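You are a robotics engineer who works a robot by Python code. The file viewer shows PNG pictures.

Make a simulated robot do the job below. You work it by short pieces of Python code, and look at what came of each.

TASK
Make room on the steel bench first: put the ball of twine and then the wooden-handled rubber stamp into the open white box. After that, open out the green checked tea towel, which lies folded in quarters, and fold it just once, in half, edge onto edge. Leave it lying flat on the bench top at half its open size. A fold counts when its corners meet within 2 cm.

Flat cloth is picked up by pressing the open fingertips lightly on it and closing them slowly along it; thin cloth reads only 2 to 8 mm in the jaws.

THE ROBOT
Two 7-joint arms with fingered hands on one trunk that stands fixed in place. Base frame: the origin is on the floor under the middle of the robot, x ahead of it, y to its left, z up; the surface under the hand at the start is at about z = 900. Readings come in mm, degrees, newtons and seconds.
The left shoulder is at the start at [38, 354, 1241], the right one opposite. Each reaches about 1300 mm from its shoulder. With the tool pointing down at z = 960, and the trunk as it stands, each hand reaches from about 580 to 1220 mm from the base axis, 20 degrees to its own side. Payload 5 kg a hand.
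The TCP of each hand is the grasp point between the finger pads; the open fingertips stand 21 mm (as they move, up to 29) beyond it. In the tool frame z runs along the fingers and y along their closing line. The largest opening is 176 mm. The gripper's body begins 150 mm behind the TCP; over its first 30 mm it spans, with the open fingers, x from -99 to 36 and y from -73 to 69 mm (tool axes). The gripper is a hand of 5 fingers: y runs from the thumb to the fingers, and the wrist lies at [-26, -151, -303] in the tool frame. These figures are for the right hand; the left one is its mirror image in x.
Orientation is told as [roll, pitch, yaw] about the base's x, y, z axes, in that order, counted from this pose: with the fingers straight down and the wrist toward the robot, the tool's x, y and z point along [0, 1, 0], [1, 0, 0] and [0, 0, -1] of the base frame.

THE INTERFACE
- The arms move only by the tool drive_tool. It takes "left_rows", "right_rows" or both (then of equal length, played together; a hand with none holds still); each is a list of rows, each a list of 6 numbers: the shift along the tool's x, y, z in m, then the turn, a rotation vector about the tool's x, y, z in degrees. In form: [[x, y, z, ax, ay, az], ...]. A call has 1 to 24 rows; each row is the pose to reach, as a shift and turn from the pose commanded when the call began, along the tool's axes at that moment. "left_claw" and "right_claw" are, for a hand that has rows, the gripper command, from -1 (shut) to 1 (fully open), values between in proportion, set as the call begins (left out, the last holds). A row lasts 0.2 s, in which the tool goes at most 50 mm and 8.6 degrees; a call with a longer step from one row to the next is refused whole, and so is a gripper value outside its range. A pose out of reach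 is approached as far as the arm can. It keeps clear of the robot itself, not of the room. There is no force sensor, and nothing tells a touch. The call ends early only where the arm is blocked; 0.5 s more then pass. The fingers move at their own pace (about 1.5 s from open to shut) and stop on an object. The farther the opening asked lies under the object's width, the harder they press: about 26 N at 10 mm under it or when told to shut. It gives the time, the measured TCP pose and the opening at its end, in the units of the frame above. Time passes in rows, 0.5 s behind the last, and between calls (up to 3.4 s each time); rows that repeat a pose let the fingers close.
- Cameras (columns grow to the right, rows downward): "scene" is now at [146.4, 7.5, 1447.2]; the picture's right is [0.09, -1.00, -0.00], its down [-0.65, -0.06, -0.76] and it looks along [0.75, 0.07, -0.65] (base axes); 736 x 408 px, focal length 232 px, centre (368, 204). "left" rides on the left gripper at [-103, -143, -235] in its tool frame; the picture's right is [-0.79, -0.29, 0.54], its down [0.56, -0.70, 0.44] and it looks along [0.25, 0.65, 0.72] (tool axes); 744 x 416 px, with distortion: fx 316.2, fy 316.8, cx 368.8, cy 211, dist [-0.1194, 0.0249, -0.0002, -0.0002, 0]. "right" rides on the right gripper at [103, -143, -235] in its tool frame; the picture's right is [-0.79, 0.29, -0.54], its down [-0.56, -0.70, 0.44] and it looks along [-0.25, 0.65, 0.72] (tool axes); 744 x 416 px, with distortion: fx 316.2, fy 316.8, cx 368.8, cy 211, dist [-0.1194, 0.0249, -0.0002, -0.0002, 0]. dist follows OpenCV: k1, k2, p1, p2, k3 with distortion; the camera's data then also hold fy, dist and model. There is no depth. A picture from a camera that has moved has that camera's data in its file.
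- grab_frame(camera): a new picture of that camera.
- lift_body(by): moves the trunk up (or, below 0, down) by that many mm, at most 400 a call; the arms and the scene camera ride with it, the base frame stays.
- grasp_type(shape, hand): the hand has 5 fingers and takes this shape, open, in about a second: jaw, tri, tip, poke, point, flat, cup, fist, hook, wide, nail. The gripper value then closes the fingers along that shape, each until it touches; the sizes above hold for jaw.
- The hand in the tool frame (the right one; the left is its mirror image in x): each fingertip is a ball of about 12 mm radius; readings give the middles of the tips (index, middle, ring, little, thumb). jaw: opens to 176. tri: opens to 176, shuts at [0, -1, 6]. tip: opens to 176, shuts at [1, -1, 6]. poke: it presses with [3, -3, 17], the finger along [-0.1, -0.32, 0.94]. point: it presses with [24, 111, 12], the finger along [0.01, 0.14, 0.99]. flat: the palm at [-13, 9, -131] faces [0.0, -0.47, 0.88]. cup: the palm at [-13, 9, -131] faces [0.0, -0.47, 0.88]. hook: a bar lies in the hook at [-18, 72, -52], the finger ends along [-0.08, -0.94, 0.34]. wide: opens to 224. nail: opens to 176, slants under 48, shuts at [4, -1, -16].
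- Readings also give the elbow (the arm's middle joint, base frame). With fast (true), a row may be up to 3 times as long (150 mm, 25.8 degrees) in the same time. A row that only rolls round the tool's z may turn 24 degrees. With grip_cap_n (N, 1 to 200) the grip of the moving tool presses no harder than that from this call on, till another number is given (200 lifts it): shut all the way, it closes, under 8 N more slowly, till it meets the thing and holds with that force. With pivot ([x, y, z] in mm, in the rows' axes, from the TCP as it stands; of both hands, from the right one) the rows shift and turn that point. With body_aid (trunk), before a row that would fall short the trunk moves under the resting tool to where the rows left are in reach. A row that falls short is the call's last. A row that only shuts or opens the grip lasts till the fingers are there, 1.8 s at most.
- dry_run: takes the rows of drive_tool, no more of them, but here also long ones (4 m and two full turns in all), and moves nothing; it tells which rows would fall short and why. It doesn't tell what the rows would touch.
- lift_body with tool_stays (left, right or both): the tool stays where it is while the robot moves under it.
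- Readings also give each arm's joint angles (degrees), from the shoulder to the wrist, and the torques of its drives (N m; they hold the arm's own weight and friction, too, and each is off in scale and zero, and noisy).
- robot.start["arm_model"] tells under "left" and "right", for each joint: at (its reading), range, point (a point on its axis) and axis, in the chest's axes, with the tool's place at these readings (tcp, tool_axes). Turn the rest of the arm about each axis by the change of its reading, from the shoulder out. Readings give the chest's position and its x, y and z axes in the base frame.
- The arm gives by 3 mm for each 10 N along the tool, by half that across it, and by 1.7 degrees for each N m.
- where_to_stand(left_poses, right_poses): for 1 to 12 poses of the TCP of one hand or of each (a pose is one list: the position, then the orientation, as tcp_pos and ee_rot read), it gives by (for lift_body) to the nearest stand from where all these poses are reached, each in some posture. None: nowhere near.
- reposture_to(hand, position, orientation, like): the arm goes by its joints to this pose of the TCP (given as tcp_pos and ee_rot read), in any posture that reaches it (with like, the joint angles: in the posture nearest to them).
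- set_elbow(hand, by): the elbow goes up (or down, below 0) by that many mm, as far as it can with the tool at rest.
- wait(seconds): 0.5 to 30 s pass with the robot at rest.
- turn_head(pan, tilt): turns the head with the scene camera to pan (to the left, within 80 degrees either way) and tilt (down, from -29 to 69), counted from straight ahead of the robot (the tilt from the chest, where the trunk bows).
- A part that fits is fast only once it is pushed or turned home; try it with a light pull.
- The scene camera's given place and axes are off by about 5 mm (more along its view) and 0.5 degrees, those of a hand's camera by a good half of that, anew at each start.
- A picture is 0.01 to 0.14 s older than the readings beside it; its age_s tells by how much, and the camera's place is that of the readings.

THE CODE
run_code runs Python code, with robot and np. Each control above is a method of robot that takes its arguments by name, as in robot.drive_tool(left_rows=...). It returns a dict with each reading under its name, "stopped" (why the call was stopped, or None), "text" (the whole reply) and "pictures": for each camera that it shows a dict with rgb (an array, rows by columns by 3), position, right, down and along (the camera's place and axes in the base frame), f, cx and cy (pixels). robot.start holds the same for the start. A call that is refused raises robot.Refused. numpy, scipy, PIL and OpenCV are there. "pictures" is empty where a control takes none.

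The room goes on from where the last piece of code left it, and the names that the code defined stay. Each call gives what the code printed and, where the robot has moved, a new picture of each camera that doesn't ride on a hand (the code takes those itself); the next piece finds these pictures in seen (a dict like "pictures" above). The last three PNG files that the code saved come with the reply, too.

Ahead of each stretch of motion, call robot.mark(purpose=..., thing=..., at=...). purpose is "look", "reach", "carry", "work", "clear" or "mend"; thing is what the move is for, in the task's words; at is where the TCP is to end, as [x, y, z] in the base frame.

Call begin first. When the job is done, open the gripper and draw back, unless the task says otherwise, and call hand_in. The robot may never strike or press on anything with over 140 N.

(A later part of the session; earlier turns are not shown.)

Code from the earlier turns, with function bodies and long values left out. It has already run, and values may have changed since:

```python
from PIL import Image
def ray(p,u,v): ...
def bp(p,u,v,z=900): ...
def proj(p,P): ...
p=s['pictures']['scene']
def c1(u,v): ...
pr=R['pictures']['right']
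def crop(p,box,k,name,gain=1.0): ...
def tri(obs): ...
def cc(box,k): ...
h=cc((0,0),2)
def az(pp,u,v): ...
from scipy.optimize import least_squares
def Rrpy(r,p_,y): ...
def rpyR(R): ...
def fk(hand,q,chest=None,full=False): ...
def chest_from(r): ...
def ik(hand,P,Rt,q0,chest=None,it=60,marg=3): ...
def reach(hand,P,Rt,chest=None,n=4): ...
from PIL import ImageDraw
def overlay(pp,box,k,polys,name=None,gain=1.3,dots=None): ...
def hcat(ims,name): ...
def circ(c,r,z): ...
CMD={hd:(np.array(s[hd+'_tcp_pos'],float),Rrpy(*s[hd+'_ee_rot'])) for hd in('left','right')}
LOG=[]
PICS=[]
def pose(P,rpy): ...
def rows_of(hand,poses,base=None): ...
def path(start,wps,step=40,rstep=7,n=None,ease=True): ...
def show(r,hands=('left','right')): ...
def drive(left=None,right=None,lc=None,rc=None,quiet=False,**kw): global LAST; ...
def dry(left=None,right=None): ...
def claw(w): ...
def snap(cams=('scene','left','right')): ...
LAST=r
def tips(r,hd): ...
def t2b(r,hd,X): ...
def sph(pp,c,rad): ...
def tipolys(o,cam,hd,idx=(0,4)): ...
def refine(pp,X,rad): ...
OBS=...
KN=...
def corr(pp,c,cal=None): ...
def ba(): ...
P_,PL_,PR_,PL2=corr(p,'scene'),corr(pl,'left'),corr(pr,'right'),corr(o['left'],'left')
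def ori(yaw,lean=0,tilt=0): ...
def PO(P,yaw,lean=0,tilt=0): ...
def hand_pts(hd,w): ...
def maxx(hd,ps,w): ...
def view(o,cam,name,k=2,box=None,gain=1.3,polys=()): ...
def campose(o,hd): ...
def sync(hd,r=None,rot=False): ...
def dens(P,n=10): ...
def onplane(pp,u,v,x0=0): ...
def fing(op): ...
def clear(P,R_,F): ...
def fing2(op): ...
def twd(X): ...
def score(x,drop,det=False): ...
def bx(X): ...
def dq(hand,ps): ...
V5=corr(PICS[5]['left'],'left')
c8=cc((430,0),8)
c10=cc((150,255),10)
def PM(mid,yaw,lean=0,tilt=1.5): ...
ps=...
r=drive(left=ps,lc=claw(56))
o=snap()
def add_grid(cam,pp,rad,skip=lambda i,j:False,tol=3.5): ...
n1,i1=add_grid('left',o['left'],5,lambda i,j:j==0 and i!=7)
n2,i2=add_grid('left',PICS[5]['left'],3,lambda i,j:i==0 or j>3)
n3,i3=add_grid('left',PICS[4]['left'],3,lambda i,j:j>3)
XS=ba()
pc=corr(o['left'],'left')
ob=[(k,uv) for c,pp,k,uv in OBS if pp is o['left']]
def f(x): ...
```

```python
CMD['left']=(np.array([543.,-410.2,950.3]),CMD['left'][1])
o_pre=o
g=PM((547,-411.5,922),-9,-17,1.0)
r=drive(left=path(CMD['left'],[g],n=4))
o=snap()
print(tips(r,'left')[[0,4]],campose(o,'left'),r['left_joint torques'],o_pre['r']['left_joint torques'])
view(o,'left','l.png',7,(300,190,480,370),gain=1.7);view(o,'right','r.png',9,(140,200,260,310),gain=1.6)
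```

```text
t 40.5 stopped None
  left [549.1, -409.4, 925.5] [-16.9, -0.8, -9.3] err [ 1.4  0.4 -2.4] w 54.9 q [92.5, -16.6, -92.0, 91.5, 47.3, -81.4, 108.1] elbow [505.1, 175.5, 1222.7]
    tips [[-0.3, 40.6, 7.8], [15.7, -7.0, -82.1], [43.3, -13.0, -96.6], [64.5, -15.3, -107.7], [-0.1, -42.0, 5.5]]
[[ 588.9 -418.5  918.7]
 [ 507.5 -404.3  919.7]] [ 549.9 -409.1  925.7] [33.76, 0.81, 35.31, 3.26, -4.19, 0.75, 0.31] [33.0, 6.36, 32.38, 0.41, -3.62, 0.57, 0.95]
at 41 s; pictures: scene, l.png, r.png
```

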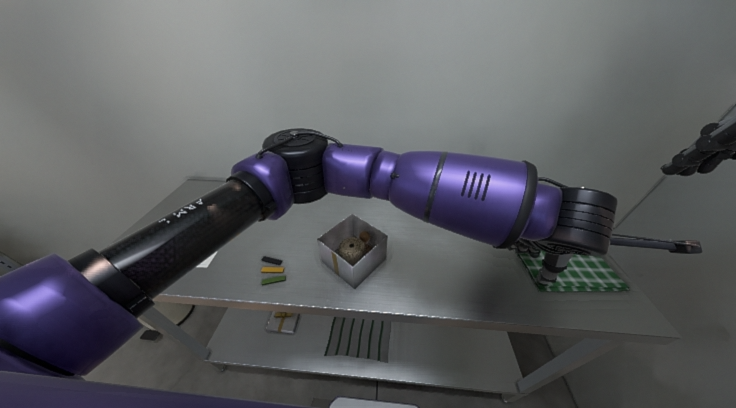

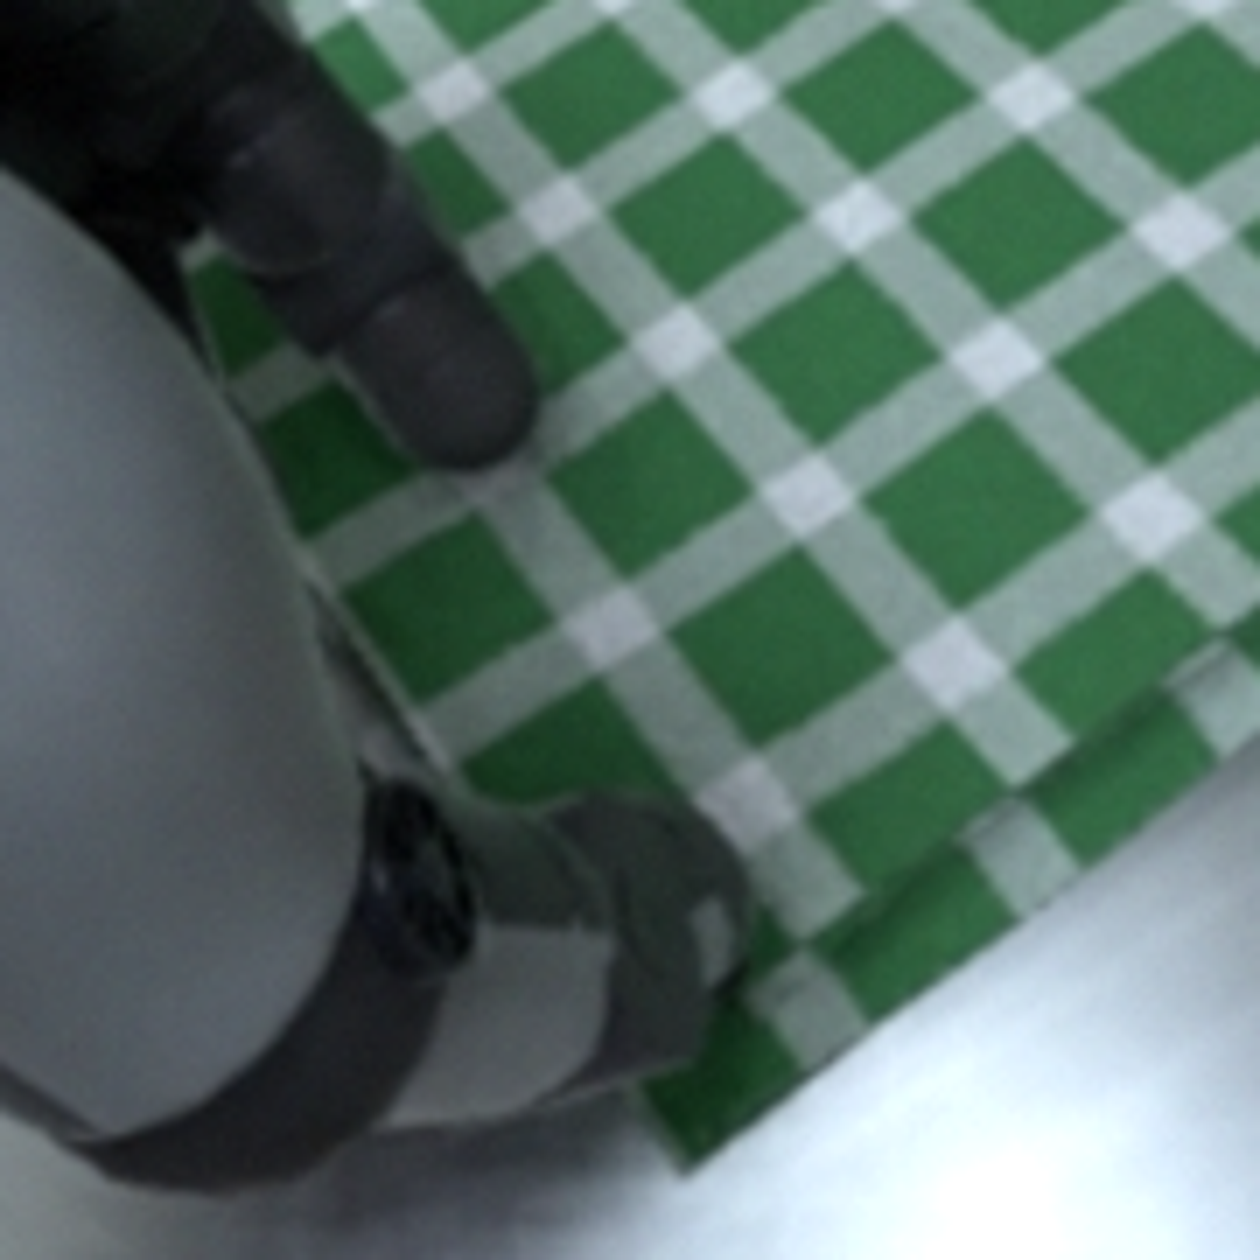

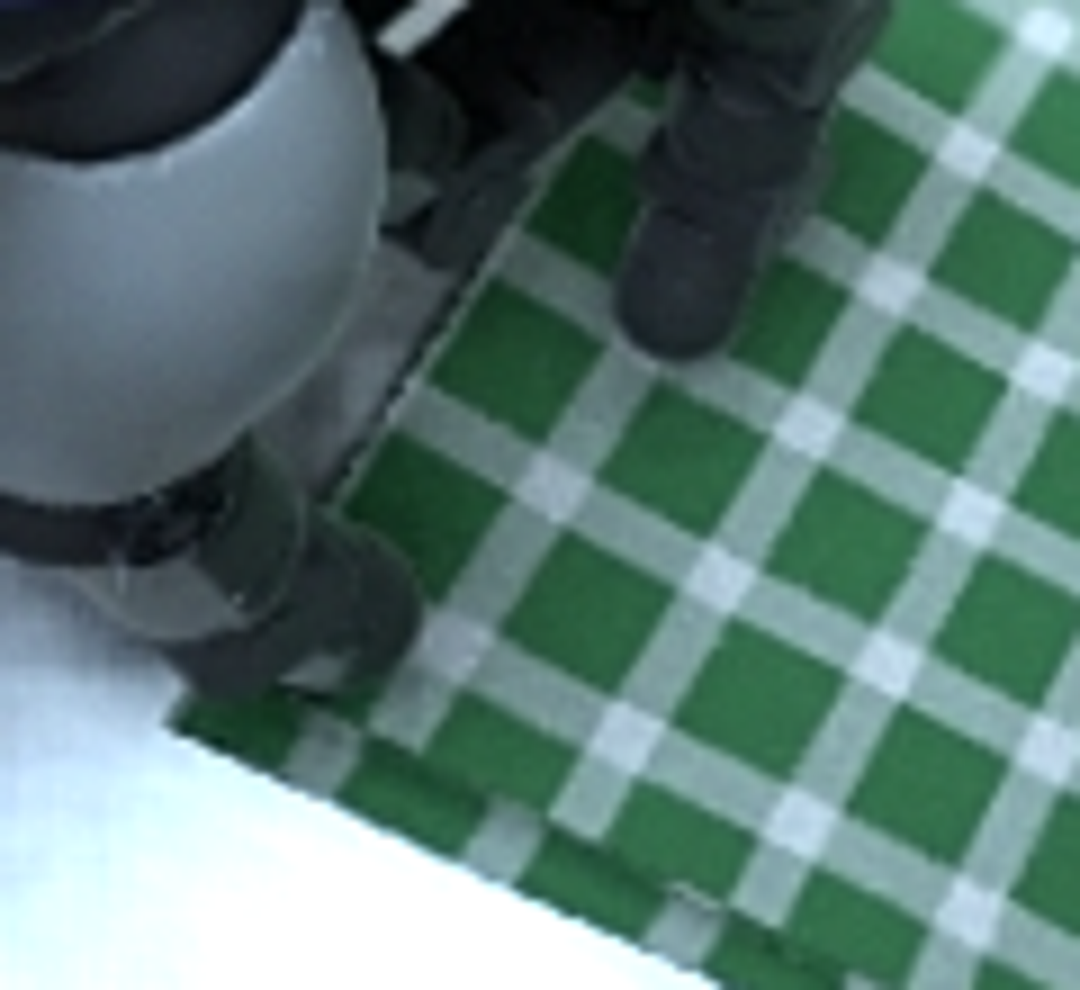

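```python
pc=corr(o['left'],'left');ob=[]
for i in range(3,9):
    for j in range(1,6):
        uv=refine(pc,XS['g',i,j],5)
        if uv and np.linalg.norm(proj(pc,XS['g',i,j])[0]-uv)<4: ob.append((('g',i,j),uv))
sh=least_squares(f,[0,0,0],loss='soft_l1').x;print(len(ob),'shift',sh)
gl=[(np.array([XS['g',i,j]+sh for i in range(9)]),'red') for j in range(3)]+[(np.array([XS['g',i,j]+sh for j in range(6)]),'red') for i in range(4,9)]
view(o,'left','l.png',8,(320,200,470,360),gain=1.9,polys=gl+tipolys(o,'left','left')+[(tips(r,'left')[i]-[0,0,12],'yellow') for i in(0,4)])
a=PICS[-2]['right']['rgb'].astype(float);b=o['right']['rgb'].astype(float)
im0=overlay(pr,(140,200,260,310),6,[],None,1.6);im1=overlay(o['right'],(140,200,260,310),6,[],None,1.6);hcat([im0,im1],'r.png')
```

```text
30 shift [ 1.9  0.5 -1.6]
at 41 s; pictures: l.png, r.png
```

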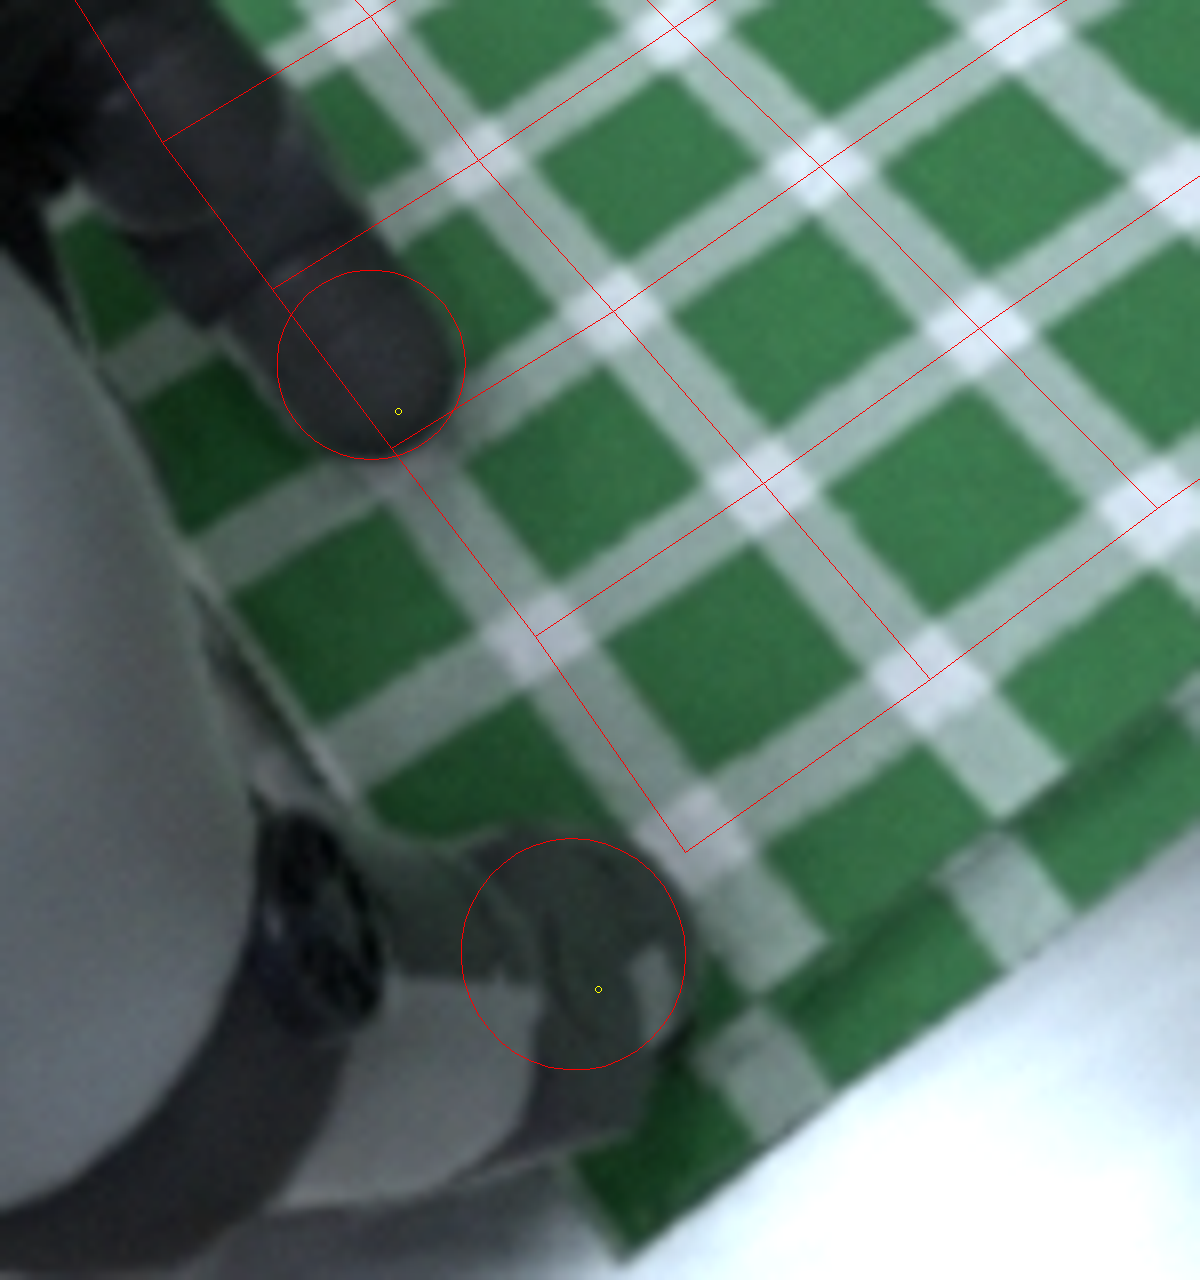

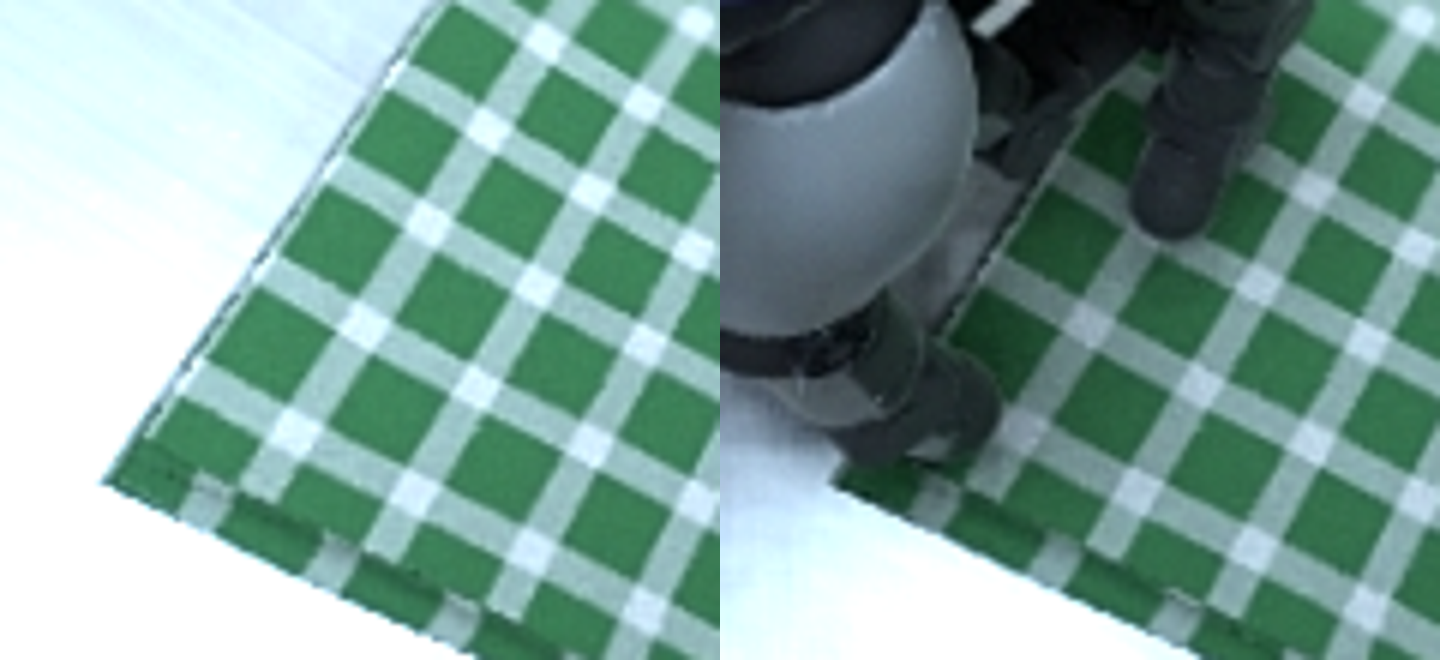

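```python
robot.mark(purpose='work',thing='tea towel, top corner',at=[573,-414,927])
def gridshift(o,cam='left',I=range(2,9),J=range(2,6)):
    global pc,ob
    pc=corr(o[cam],cam);ob=[]
    for i in I:
        for j in J:
            uv=refine(pc,XS['g',i,j],5)
            if uv and np.linalg.norm(proj(pc,XS['g',i,j])[0]-uv)<5: ob.append((('g',i,j),uv))
    return least_squares(f,[0,0,0],loss='soft_l1').x
uy=np.array([np.cos(np.radians(-9)),np.sin(np.radians(-9)),0])
m0=np.array([547,-411.5,921.2])
g=PM(m0+7*uy,-9,-17,0.5)
r=drive(left=path(CMD['left'],[g],n=2),lc=claw(42),grip_cap_n=6)
o=snap()
sh=gridshift(o);print(tips(r,'left')[[0,4]],campose(o,'left'),'true tcp',campose(o,'left')-sh)
view(o,'left','l.png',7,(300,190,480,370),gain=1.7);view(o,'right','r.png',9,(140,200,260,310),gain=1.6)
```

```text
t 41.5 stopped None
  left [554.9, -410.0, 925.2] [-16.6, -0.2, -9.3] err [ 0.3  0.9 -1.9] w 43.4 q [92.4, -16.5, -91.7, 90.3, 47.9, -80.8, 106.9] elbow [507.2, 173.7, 1223.9]
    tips [[-0.1, 35.2, 7.1], [15.3, -6.9, -82.5], [44.3, -13.0, -97.4], [63.4, -15.1, -107.7], [-0.8, -34.1, 5.1]]
[[ 589.3 -417.8  918.5]
 [ 520.9 -406.7  920.4]] [ 555.7 -409.8  926.4] true tcp [ 552.1 -408.2  927.8]
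at 42 s; pictures: scene, l.png, r.png
```

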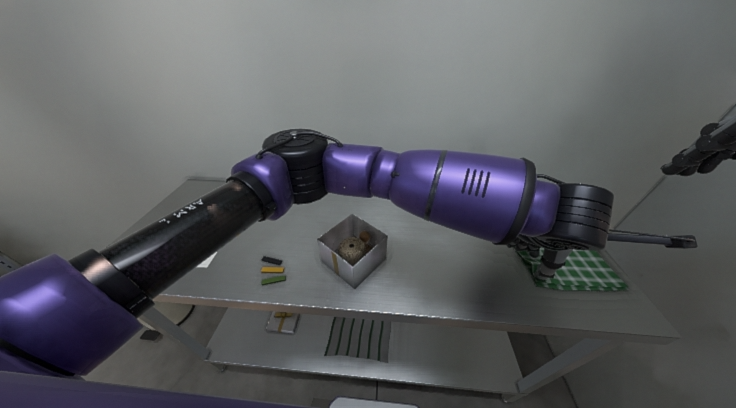

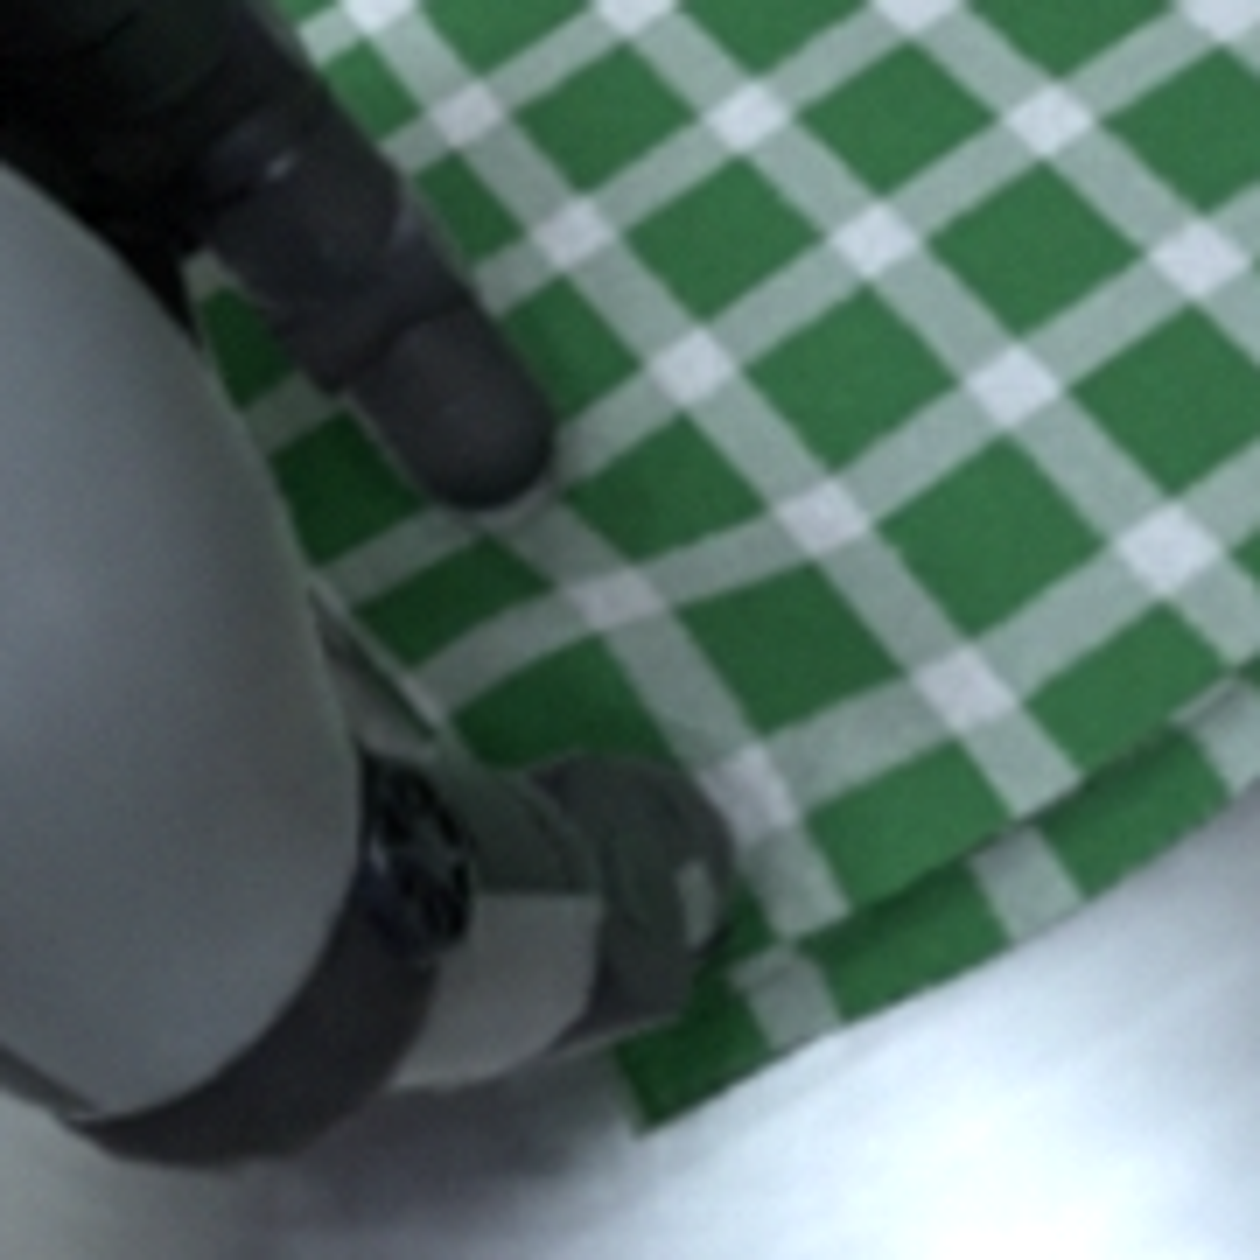

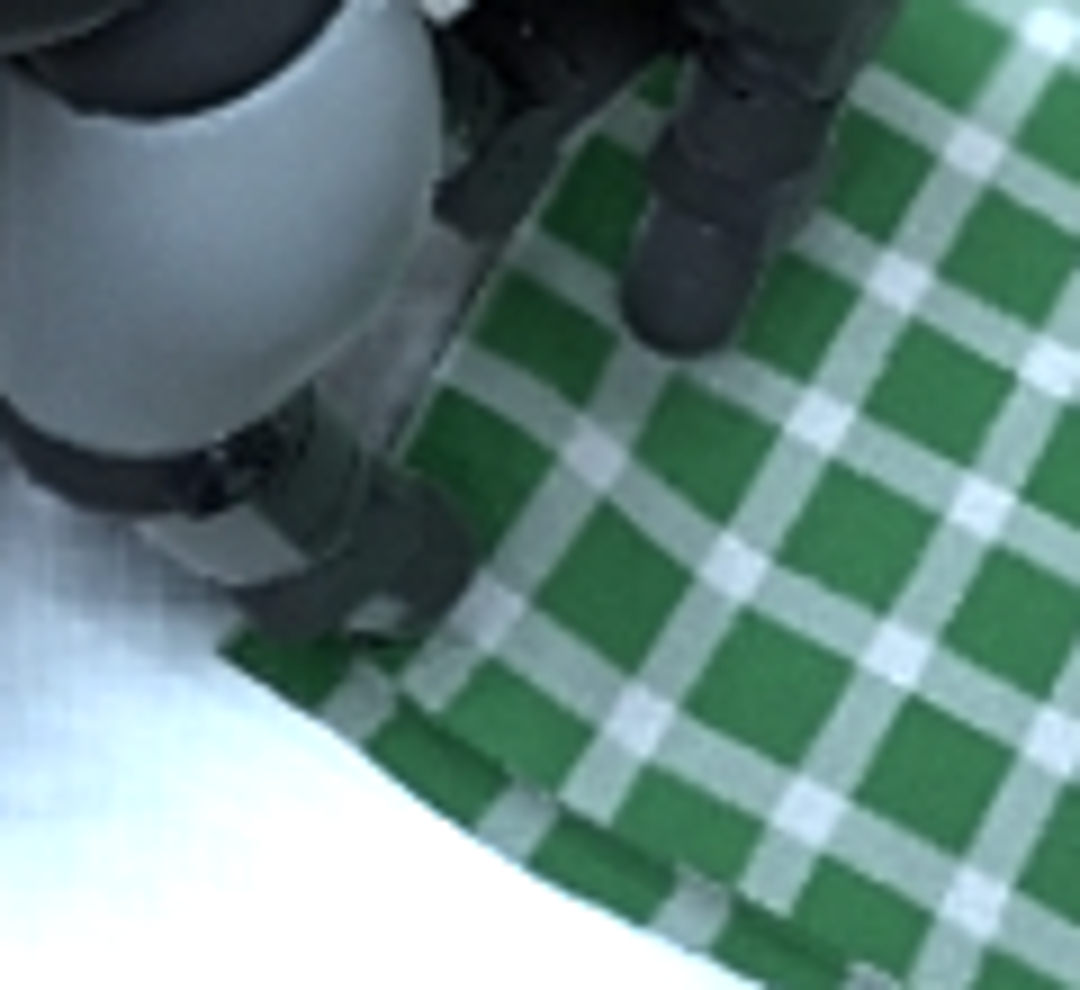

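```python
g=PM(m0+7*uy+[0,0,1.5],-9,-17,0.3)
r=drive(left=[g])
g=PM(m0+11*uy+[0,0,1.5],-9,-17,0.3)
r=drive(left=[g]*2,lc=claw(34))
o=snap()
sh=gridshift(o);print(tips(r,'left')[[0,4]],campose(o,'left'),'true tcp',campose(o,'left')-sh)
view(o,'left','l.png',7,(300,190,480,370),gain=1.7);view(o,'right','r.png',9,(140,200,260,310),gain=1.6)
```

```text
t 42.9 stopped None
  left [555.2, -410.8, 926.1] [-16.8, -0.4, -9.3] err [ 0.5  0.1 -2.5] w 44.2 q [92.4, -16.6, -91.6, 90.4, 47.9, -80.9, 107.0] elbow [507.2, 173.7, 1223.9]
    tips [[0.0, 33.8, 6.7], [16.0, -7.8, -82.7], [43.4, -13.0, -96.2], [63.5, -14.8, -108.1], [0.2, -37.6, 5.0]]
t 43.8 stopped None
  left [559.4, -411.2, 926.1] [-16.8, -0.4, -9.3] err [ 0.8  0.3 -2.5] w 34.5 q [92.3, -16.5, -91.6, 90.0, 47.8, -80.6, 106.6] elbow [504.9, 180.1, 1220.4]
    tips [[-0.8, 25.3, 5.5], [16.0, -5.6, -88.8], [43.8, -12.5, -102.3], [63.0, -13.5, -112.9], [-0.2, -27.2, 4.1]]
[[ 584.  -417.6  921.2]
 [ 532.4 -408.2  922. ]] [ 559.9 -409.7  926.1] true tcp [ 556.2 -409.1  928.7]
at 44 s; pictures: scene, l.png, r.png
```

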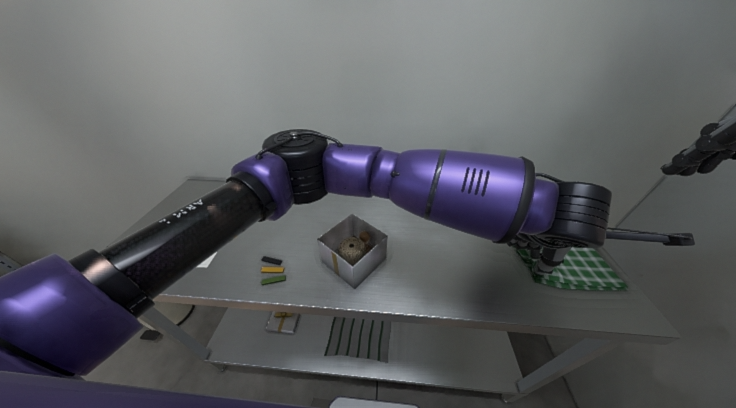

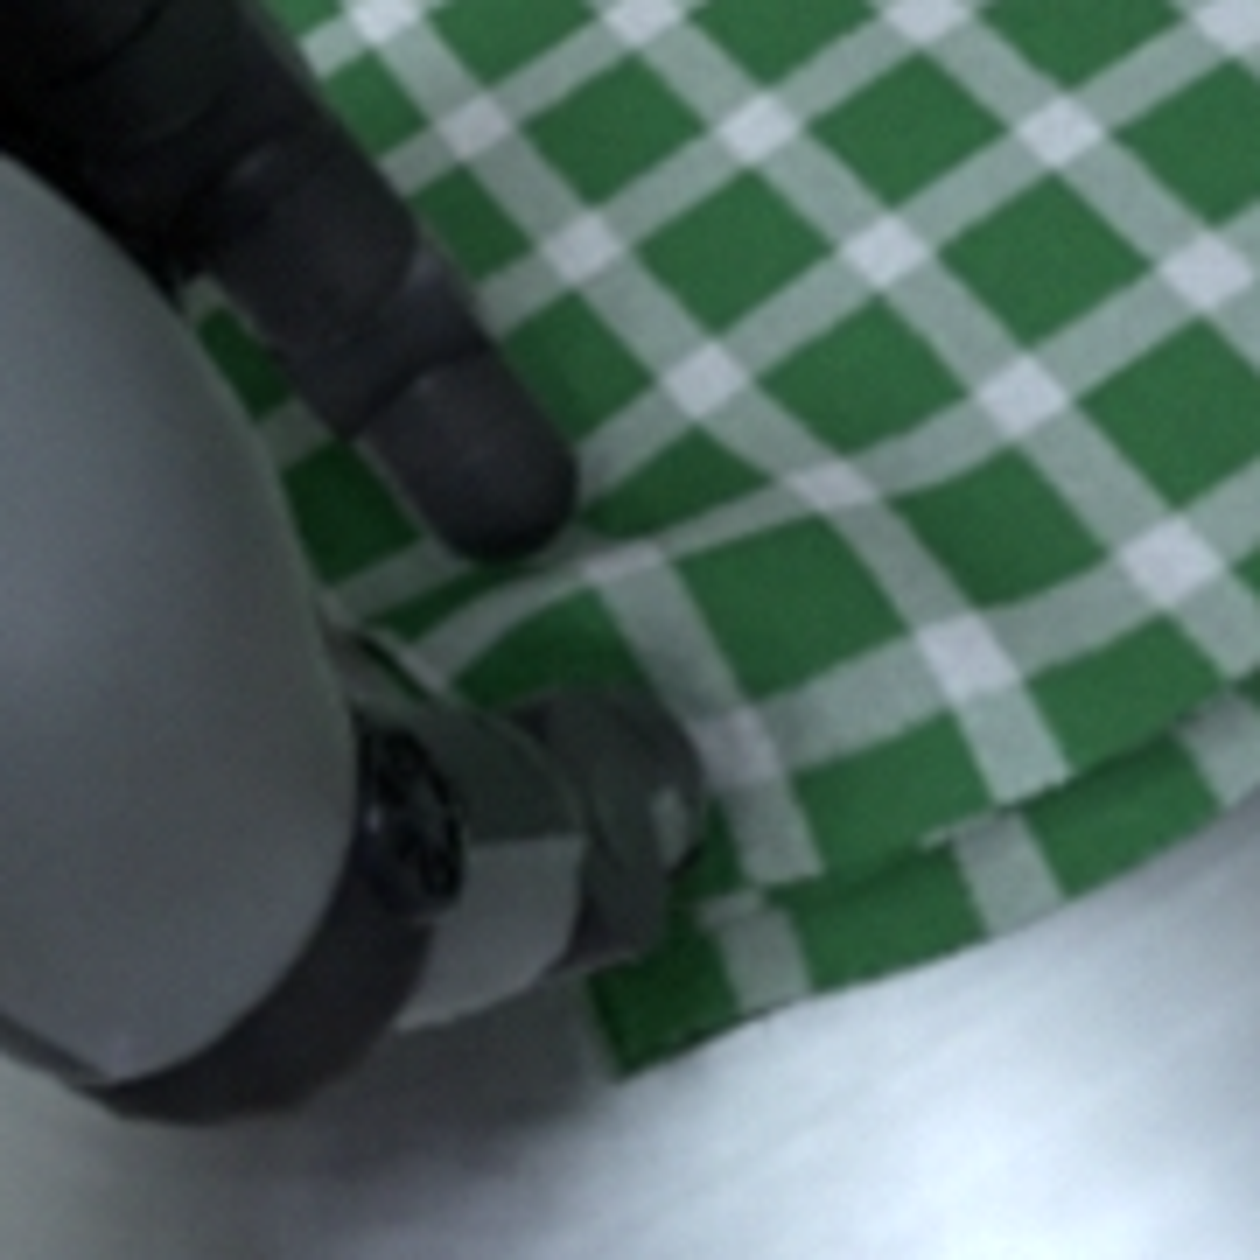

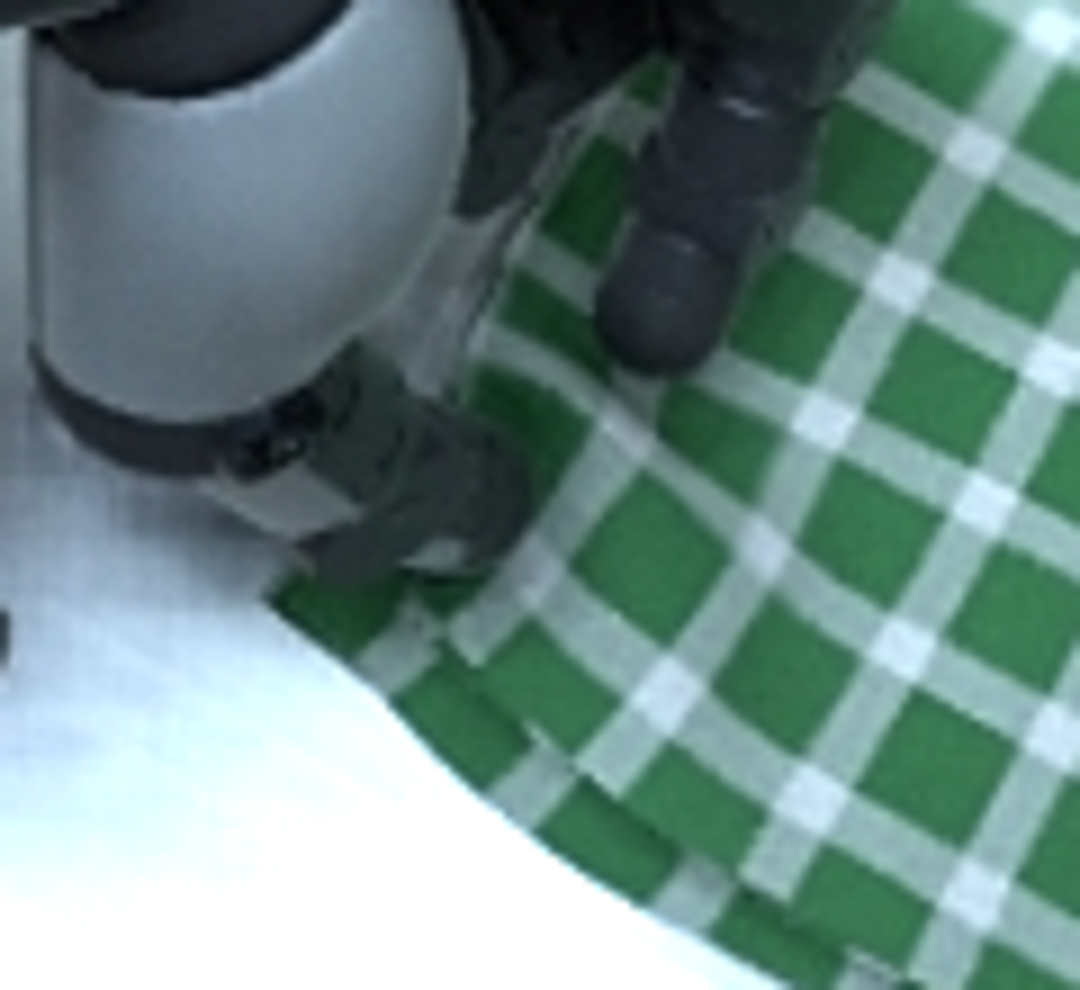

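```python
SL,SR=corr(o['left'],'left'),corr(o['right'],'right');cL=cc((300,190),7);cR=cc((140,200),9)
for n,a,b,z in[('corner',(618,1082),(262,597),903),('lo1a',(740,1010),(357,672),903),('lo1b',(812,993),(392,697),903),('lo2a',(985,937),(488,800),903),('lo2b',(1062,900),(535,835),903),('top1a',(745,888),(445,632),908),('top1b',(822,875),(475,668),908),('top2a',(998,800),(575,765),908),('top2b',(1068,778),(610,797),908)]:
    X,e=tri([(SL,*cL(*a)),(SR,*cR(*b))]);print(n,X,e,bp(SL,*cL(*a),z=z),bp(SR,*cR(*b),z=z))
print(LAST['right_tcp_pos'],LAST['right_ee_rot'],LAST['right_joint angles'])
def PT(X,off,yaw,lean=0,tilt=0):
    R_=ori(yaw,lean,tilt);return (np.array(X,float)-R_@np.array(off,float),R_)
sync('right',rot=True)
for yaw,l,t in[(80,0,10),(70,0,12),(90,0,15)]:
    ps=[PT((520,-520,1080),(24,111,12),yaw/2,0,t/2),PT((497,-445,960),(24,111,12),yaw,l,t),PT((497,-432,904),(24,111,12),yaw,l,t)]
    print(ps[-1][0]);r_=dry(right=ps)
    q=LAST['right_joint angles']
    for P,R_ in path(CMD['right'],ps): q,e,pts=ik('right',P,R_,q,marg=0.5)
    print(q,e,pts[3],pts[5])
```

```text
corner [ 516.4 -389.   873.6] [0.4, 0.4] [ 506.4 -391.3  903. ] [ 507.8 -394.   903. ]
lo1a [ 515.1 -409.3  872.6] [1.8, 1.8] [ 506. -409.  903.] [ 505.2 -414.1  903. ]
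lo1b [ 512.6 -418.1  874.3] [0.1, 0.1] [ 503.  -417.8  903. ] [ 504.6 -421.2  903. ]
lo2a [ 505.9 -442.3  874.6] [0.5, 0.5] [ 497.3 -439.7  903. ] [ 497.9 -444.3  903. ]
lo2b [ 502.8 -453.1  880.7] [0.2, 0.2] [ 496.  -450.2  903. ] [ 496.8 -454.1  903. ]
top1a [ 526.4 -418.5  881.7] [1.5, 1.5] [ 517.3 -417.4  908. ] [ 517.2 -422.3  908. ]
top1b [ 521.7 -427.7  885.3] [0.4, 0.4] [ 513.4 -426.5  908. ] [ 514.6 -430.   908. ]
top2a [ 513.5 -452.2  894.8] [0.8, 0.8] [ 509.4 -450.2  908. ] [ 509.  -453.2  908. ]
top2b [ 510.3 -460.7  898.1] [0.2, 0.2] [ 506.9 -459.1  908. ] [ 507.3 -461.1  908. ]
[500.2, -579.8, 1202.4] [0.2, 0.3, 0.0] [42.2, 123.8, -15.8, 130.5, 109.5, -58.1, 30.0]
[ 501.3 -545.9  896.5]
every row is in reach
right fingertips at the last pose, as now bent (base frame): [[507.0, -445.0, 908.0], [536.0, -450.0, 907.0], [565.0, -455.0, 914.0], [590.0, -468.0, 945.0], [483.0, -642.0, 875.0]]
[ 70.2  95.4 -76.  113.2 134.6 -62.2 -78. ] 0.000844082552803271 [  50.6 -856.  1254. ] [ 492.  -748.4 1168.4]
[ 481.6 -544.6  892.7]
every row is in reach
right fingertips at the last pose, as now bent (base frame): [[504.0, -447.0, 907.0], [532.0, -457.0, 907.0], [559.0, -467.0, 914.0], [581.0, -486.0, 945.0], [447.0, -636.0, 867.0]]
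[ 75.2 101.8 -84.  118.8 135.5 -53.  -74.5] 0.0008808753760440071 [  -3.7 -851.8 1266.9] [ 434.  -751.2 1157.4]
[ 521.  -542.3  886.9]
every row is in reach
right fingertips at the last pose, as now bent (base frame): [[509.0, -443.0, 907.0], [539.0, -443.0, 906.0], [568.0, -444.0, 913.0], [595.0, -455.0, 943.0], [520.0, -638.0, 857.0]]
[ 71.2  88.9 -77.9 104.4 140.1 -70.9 -89.1] 0.0007644912336026953 [ 102.1 -854.  1230. ] [ 547.  -766.3 1140.2]
at 44 s; pictures: scene
```

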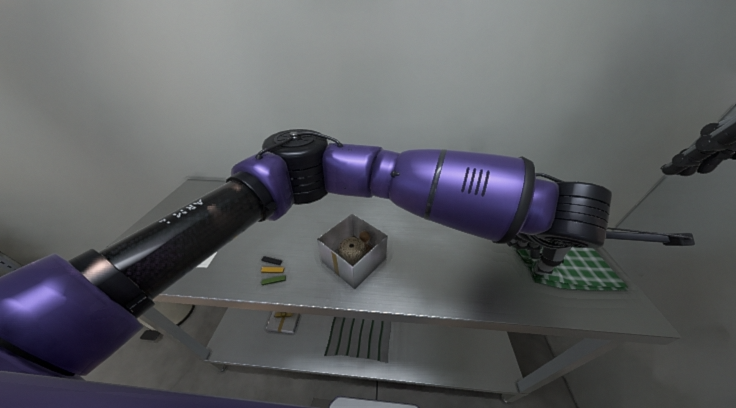

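```python
V7=corr(PICS[7]['left'],'left')
for u,v in[(995,297),(1150,222),(1240,170)]: print(bp(V7,*h(u,v),z=0))
PR_=corr(pr,'right');P_=corr(p,'scene')
for a in[(640,204),(420,8)]:
  for b in[(1265,342),(1480,235)]:
    o1,d1=az(V7,*h(*a));o2,d2=az(PR_,*h(*b))
    t=np.linalg.solve(np.array([d1,-d2]).T,o2-o1);print('corner',o1+t[0]*d1)
for u,v in[(637,643),(590,765)]: print('floor',bp(PR_,*h(u,v),z=0))
view(PICS[11],'left','a.png',4,(270,0,620,160),gain=1.6)
```

```text
[ 395.6 -942.8    0. ]
[   6.8 -910.9    0. ]
[-210.7 -916.2    0. ]
corner [ 884.9 -938.8]
corner [ 886.  -941.2]
corner [ 898.4 -950.6]
corner [ 899.5 -953.1]
floor [ 886.4 -942.7    0. ]
floor [ 597.6 -952.9    0. ]
at 44 s; pictures: a.png
```

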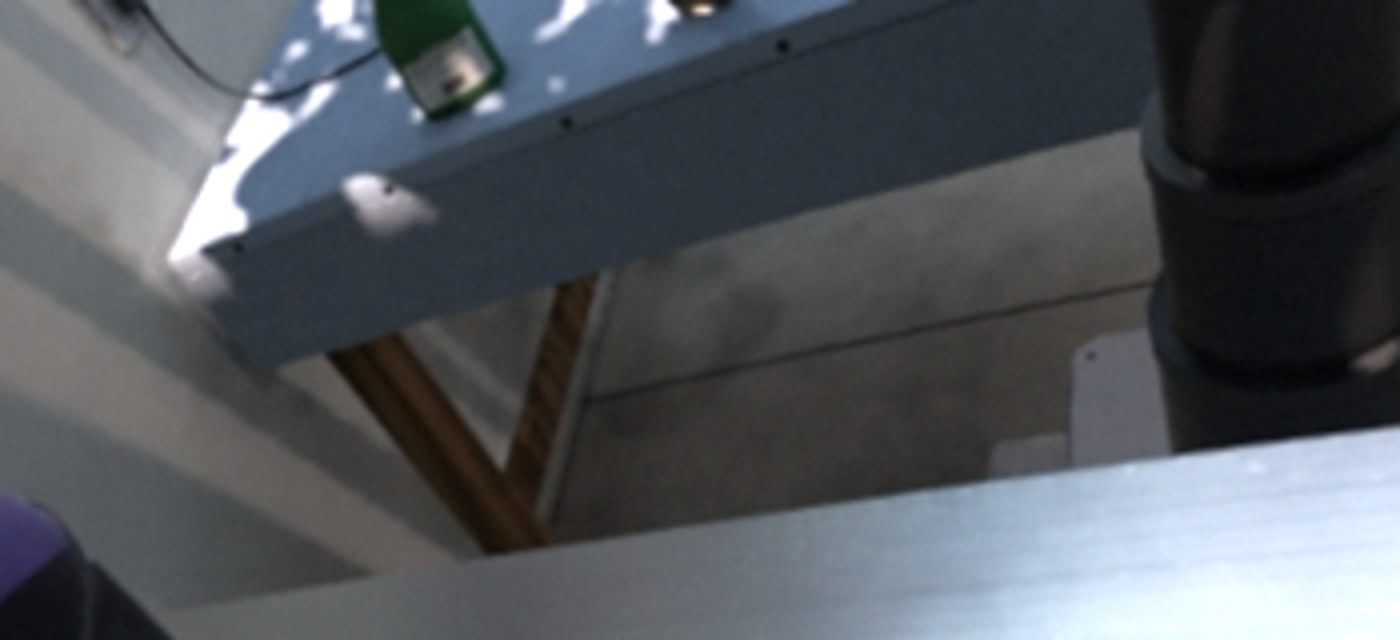

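```python
robot.mark(purpose='reach',thing='tea towel, lower layers',at=[506,-545,900])
r=robot.grasp_type(shape='point',hand='right');LAST=r;LOG.append(r);show(r,['right'])
sync('right',rot=True)
IP=np.array(r['right_fingertips'][0]);print(IP)
ps=path(CMD['right'],[PO((505,-590,1080),42,0,4),PT((503,-450,985),IP,76,0,9),PT((502,-431,945),IP,80,0,10)],step=38,rstep=6.5)
print(len(ps),dq('right',ps))
for k in(0,1,2,3,4): print(k,ps[-1][0]+ps[-1][1]@np.array(r['right_fingertips'][k]))
```

```text
t 45.6 stopped None
  right [498.3, -579.0, 1200.6] [0.0, 0.3, -0.1] err [-1.9  0.8 -1.8] w 0.1 q [41.9, 123.9, -15.5, 130.5, 109.4, -58.3, 30.2] elbow [-103.7, -773.2, 1474.9]
    tips [[23.9, 110.8, 0.3], [-16.7, -13.8, -91.9], [-42.8, -18.9, -101.5], [-64.4, -18.8, -110.8], [32.1, 54.2, -45.6]]
[ 23.9 110.8   0.3]
15 every row is in reach
0 [ 502. -431.  945.]
1 [ 517.9 -574.7 1014.2]
2 [ 542.4 -585.8 1022.7]
3 [ 563.4 -591.  1031.9]
4 [ 482.9 -492.3  980.4]
at 46 s; pictures: scene
```

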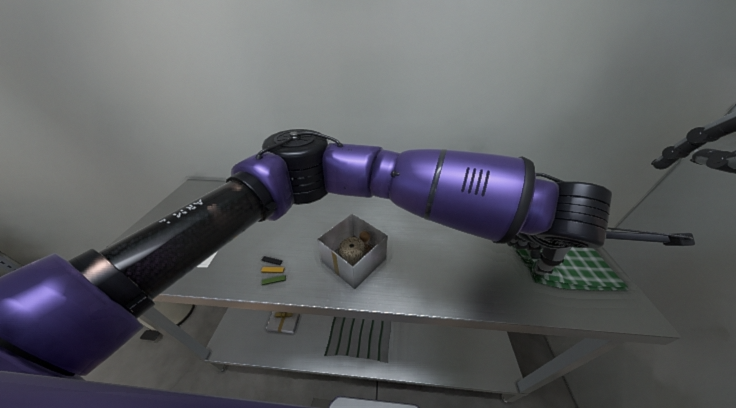

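```python
r=drive(right=ps);show(r,['left'])
o=snap()
print(tips(r,'right')[0],tips(r,'left')[[0,4]],campose(o,'right'),campose(o,'left'))
view(o,'left','l.png',6,(300,170,540,380),gain=1.5,polys=tipolys(o,'left','right',(0,)));view(o,'right','r.png',2,gain=1.4,polys=tipolys(o,'right','left')+tipolys(o,'right','right',(0,)))
```

```text
t 49.8 stopped None
  right [507.4, -540.3, 927.9] [-0.3, -10.3, 79.9] err [0.8 2.4 1.8] w 168.2 q [55.6, 95.7, -58.5, 113.1, 136.5, -63.4, -76.4] elbow [37.1, -854.9, 1265.0]
    tips [[24.2, 109.0, -0.1], [-18.3, -11.7, -99.6], [-43.1, -16.7, -108.8], [-64.1, -16.8, -116.5], [31.3, 53.8, -46.2]]
t 49.8 stopped None
  left [559.4, -411.2, 926.3] [-16.7, -0.3, -9.3] err [ 0.8  0.3 -2.3] w 35.0 q [92.1, -16.5, -91.8, 90.0, 47.7, -80.4, 106.7] elbow [504.8, 177.2, 1223.6]
    tips [[-0.2, 28.2, 6.7], [15.5, -6.4, -82.3], [43.9, -12.1, -96.3], [63.4, -14.0, -108.1], [-0.4, -31.5, 4.9]]
[ 502.4 -430.5  947.4] [[ 586.9 -417.9  920.1]
 [ 528.  -407.9  921.6]] [ 508.8 -541.4  927. ] [ 559.5 -409.2  926.2]
at 50 s; pictures: scene, l.png, r.png
```

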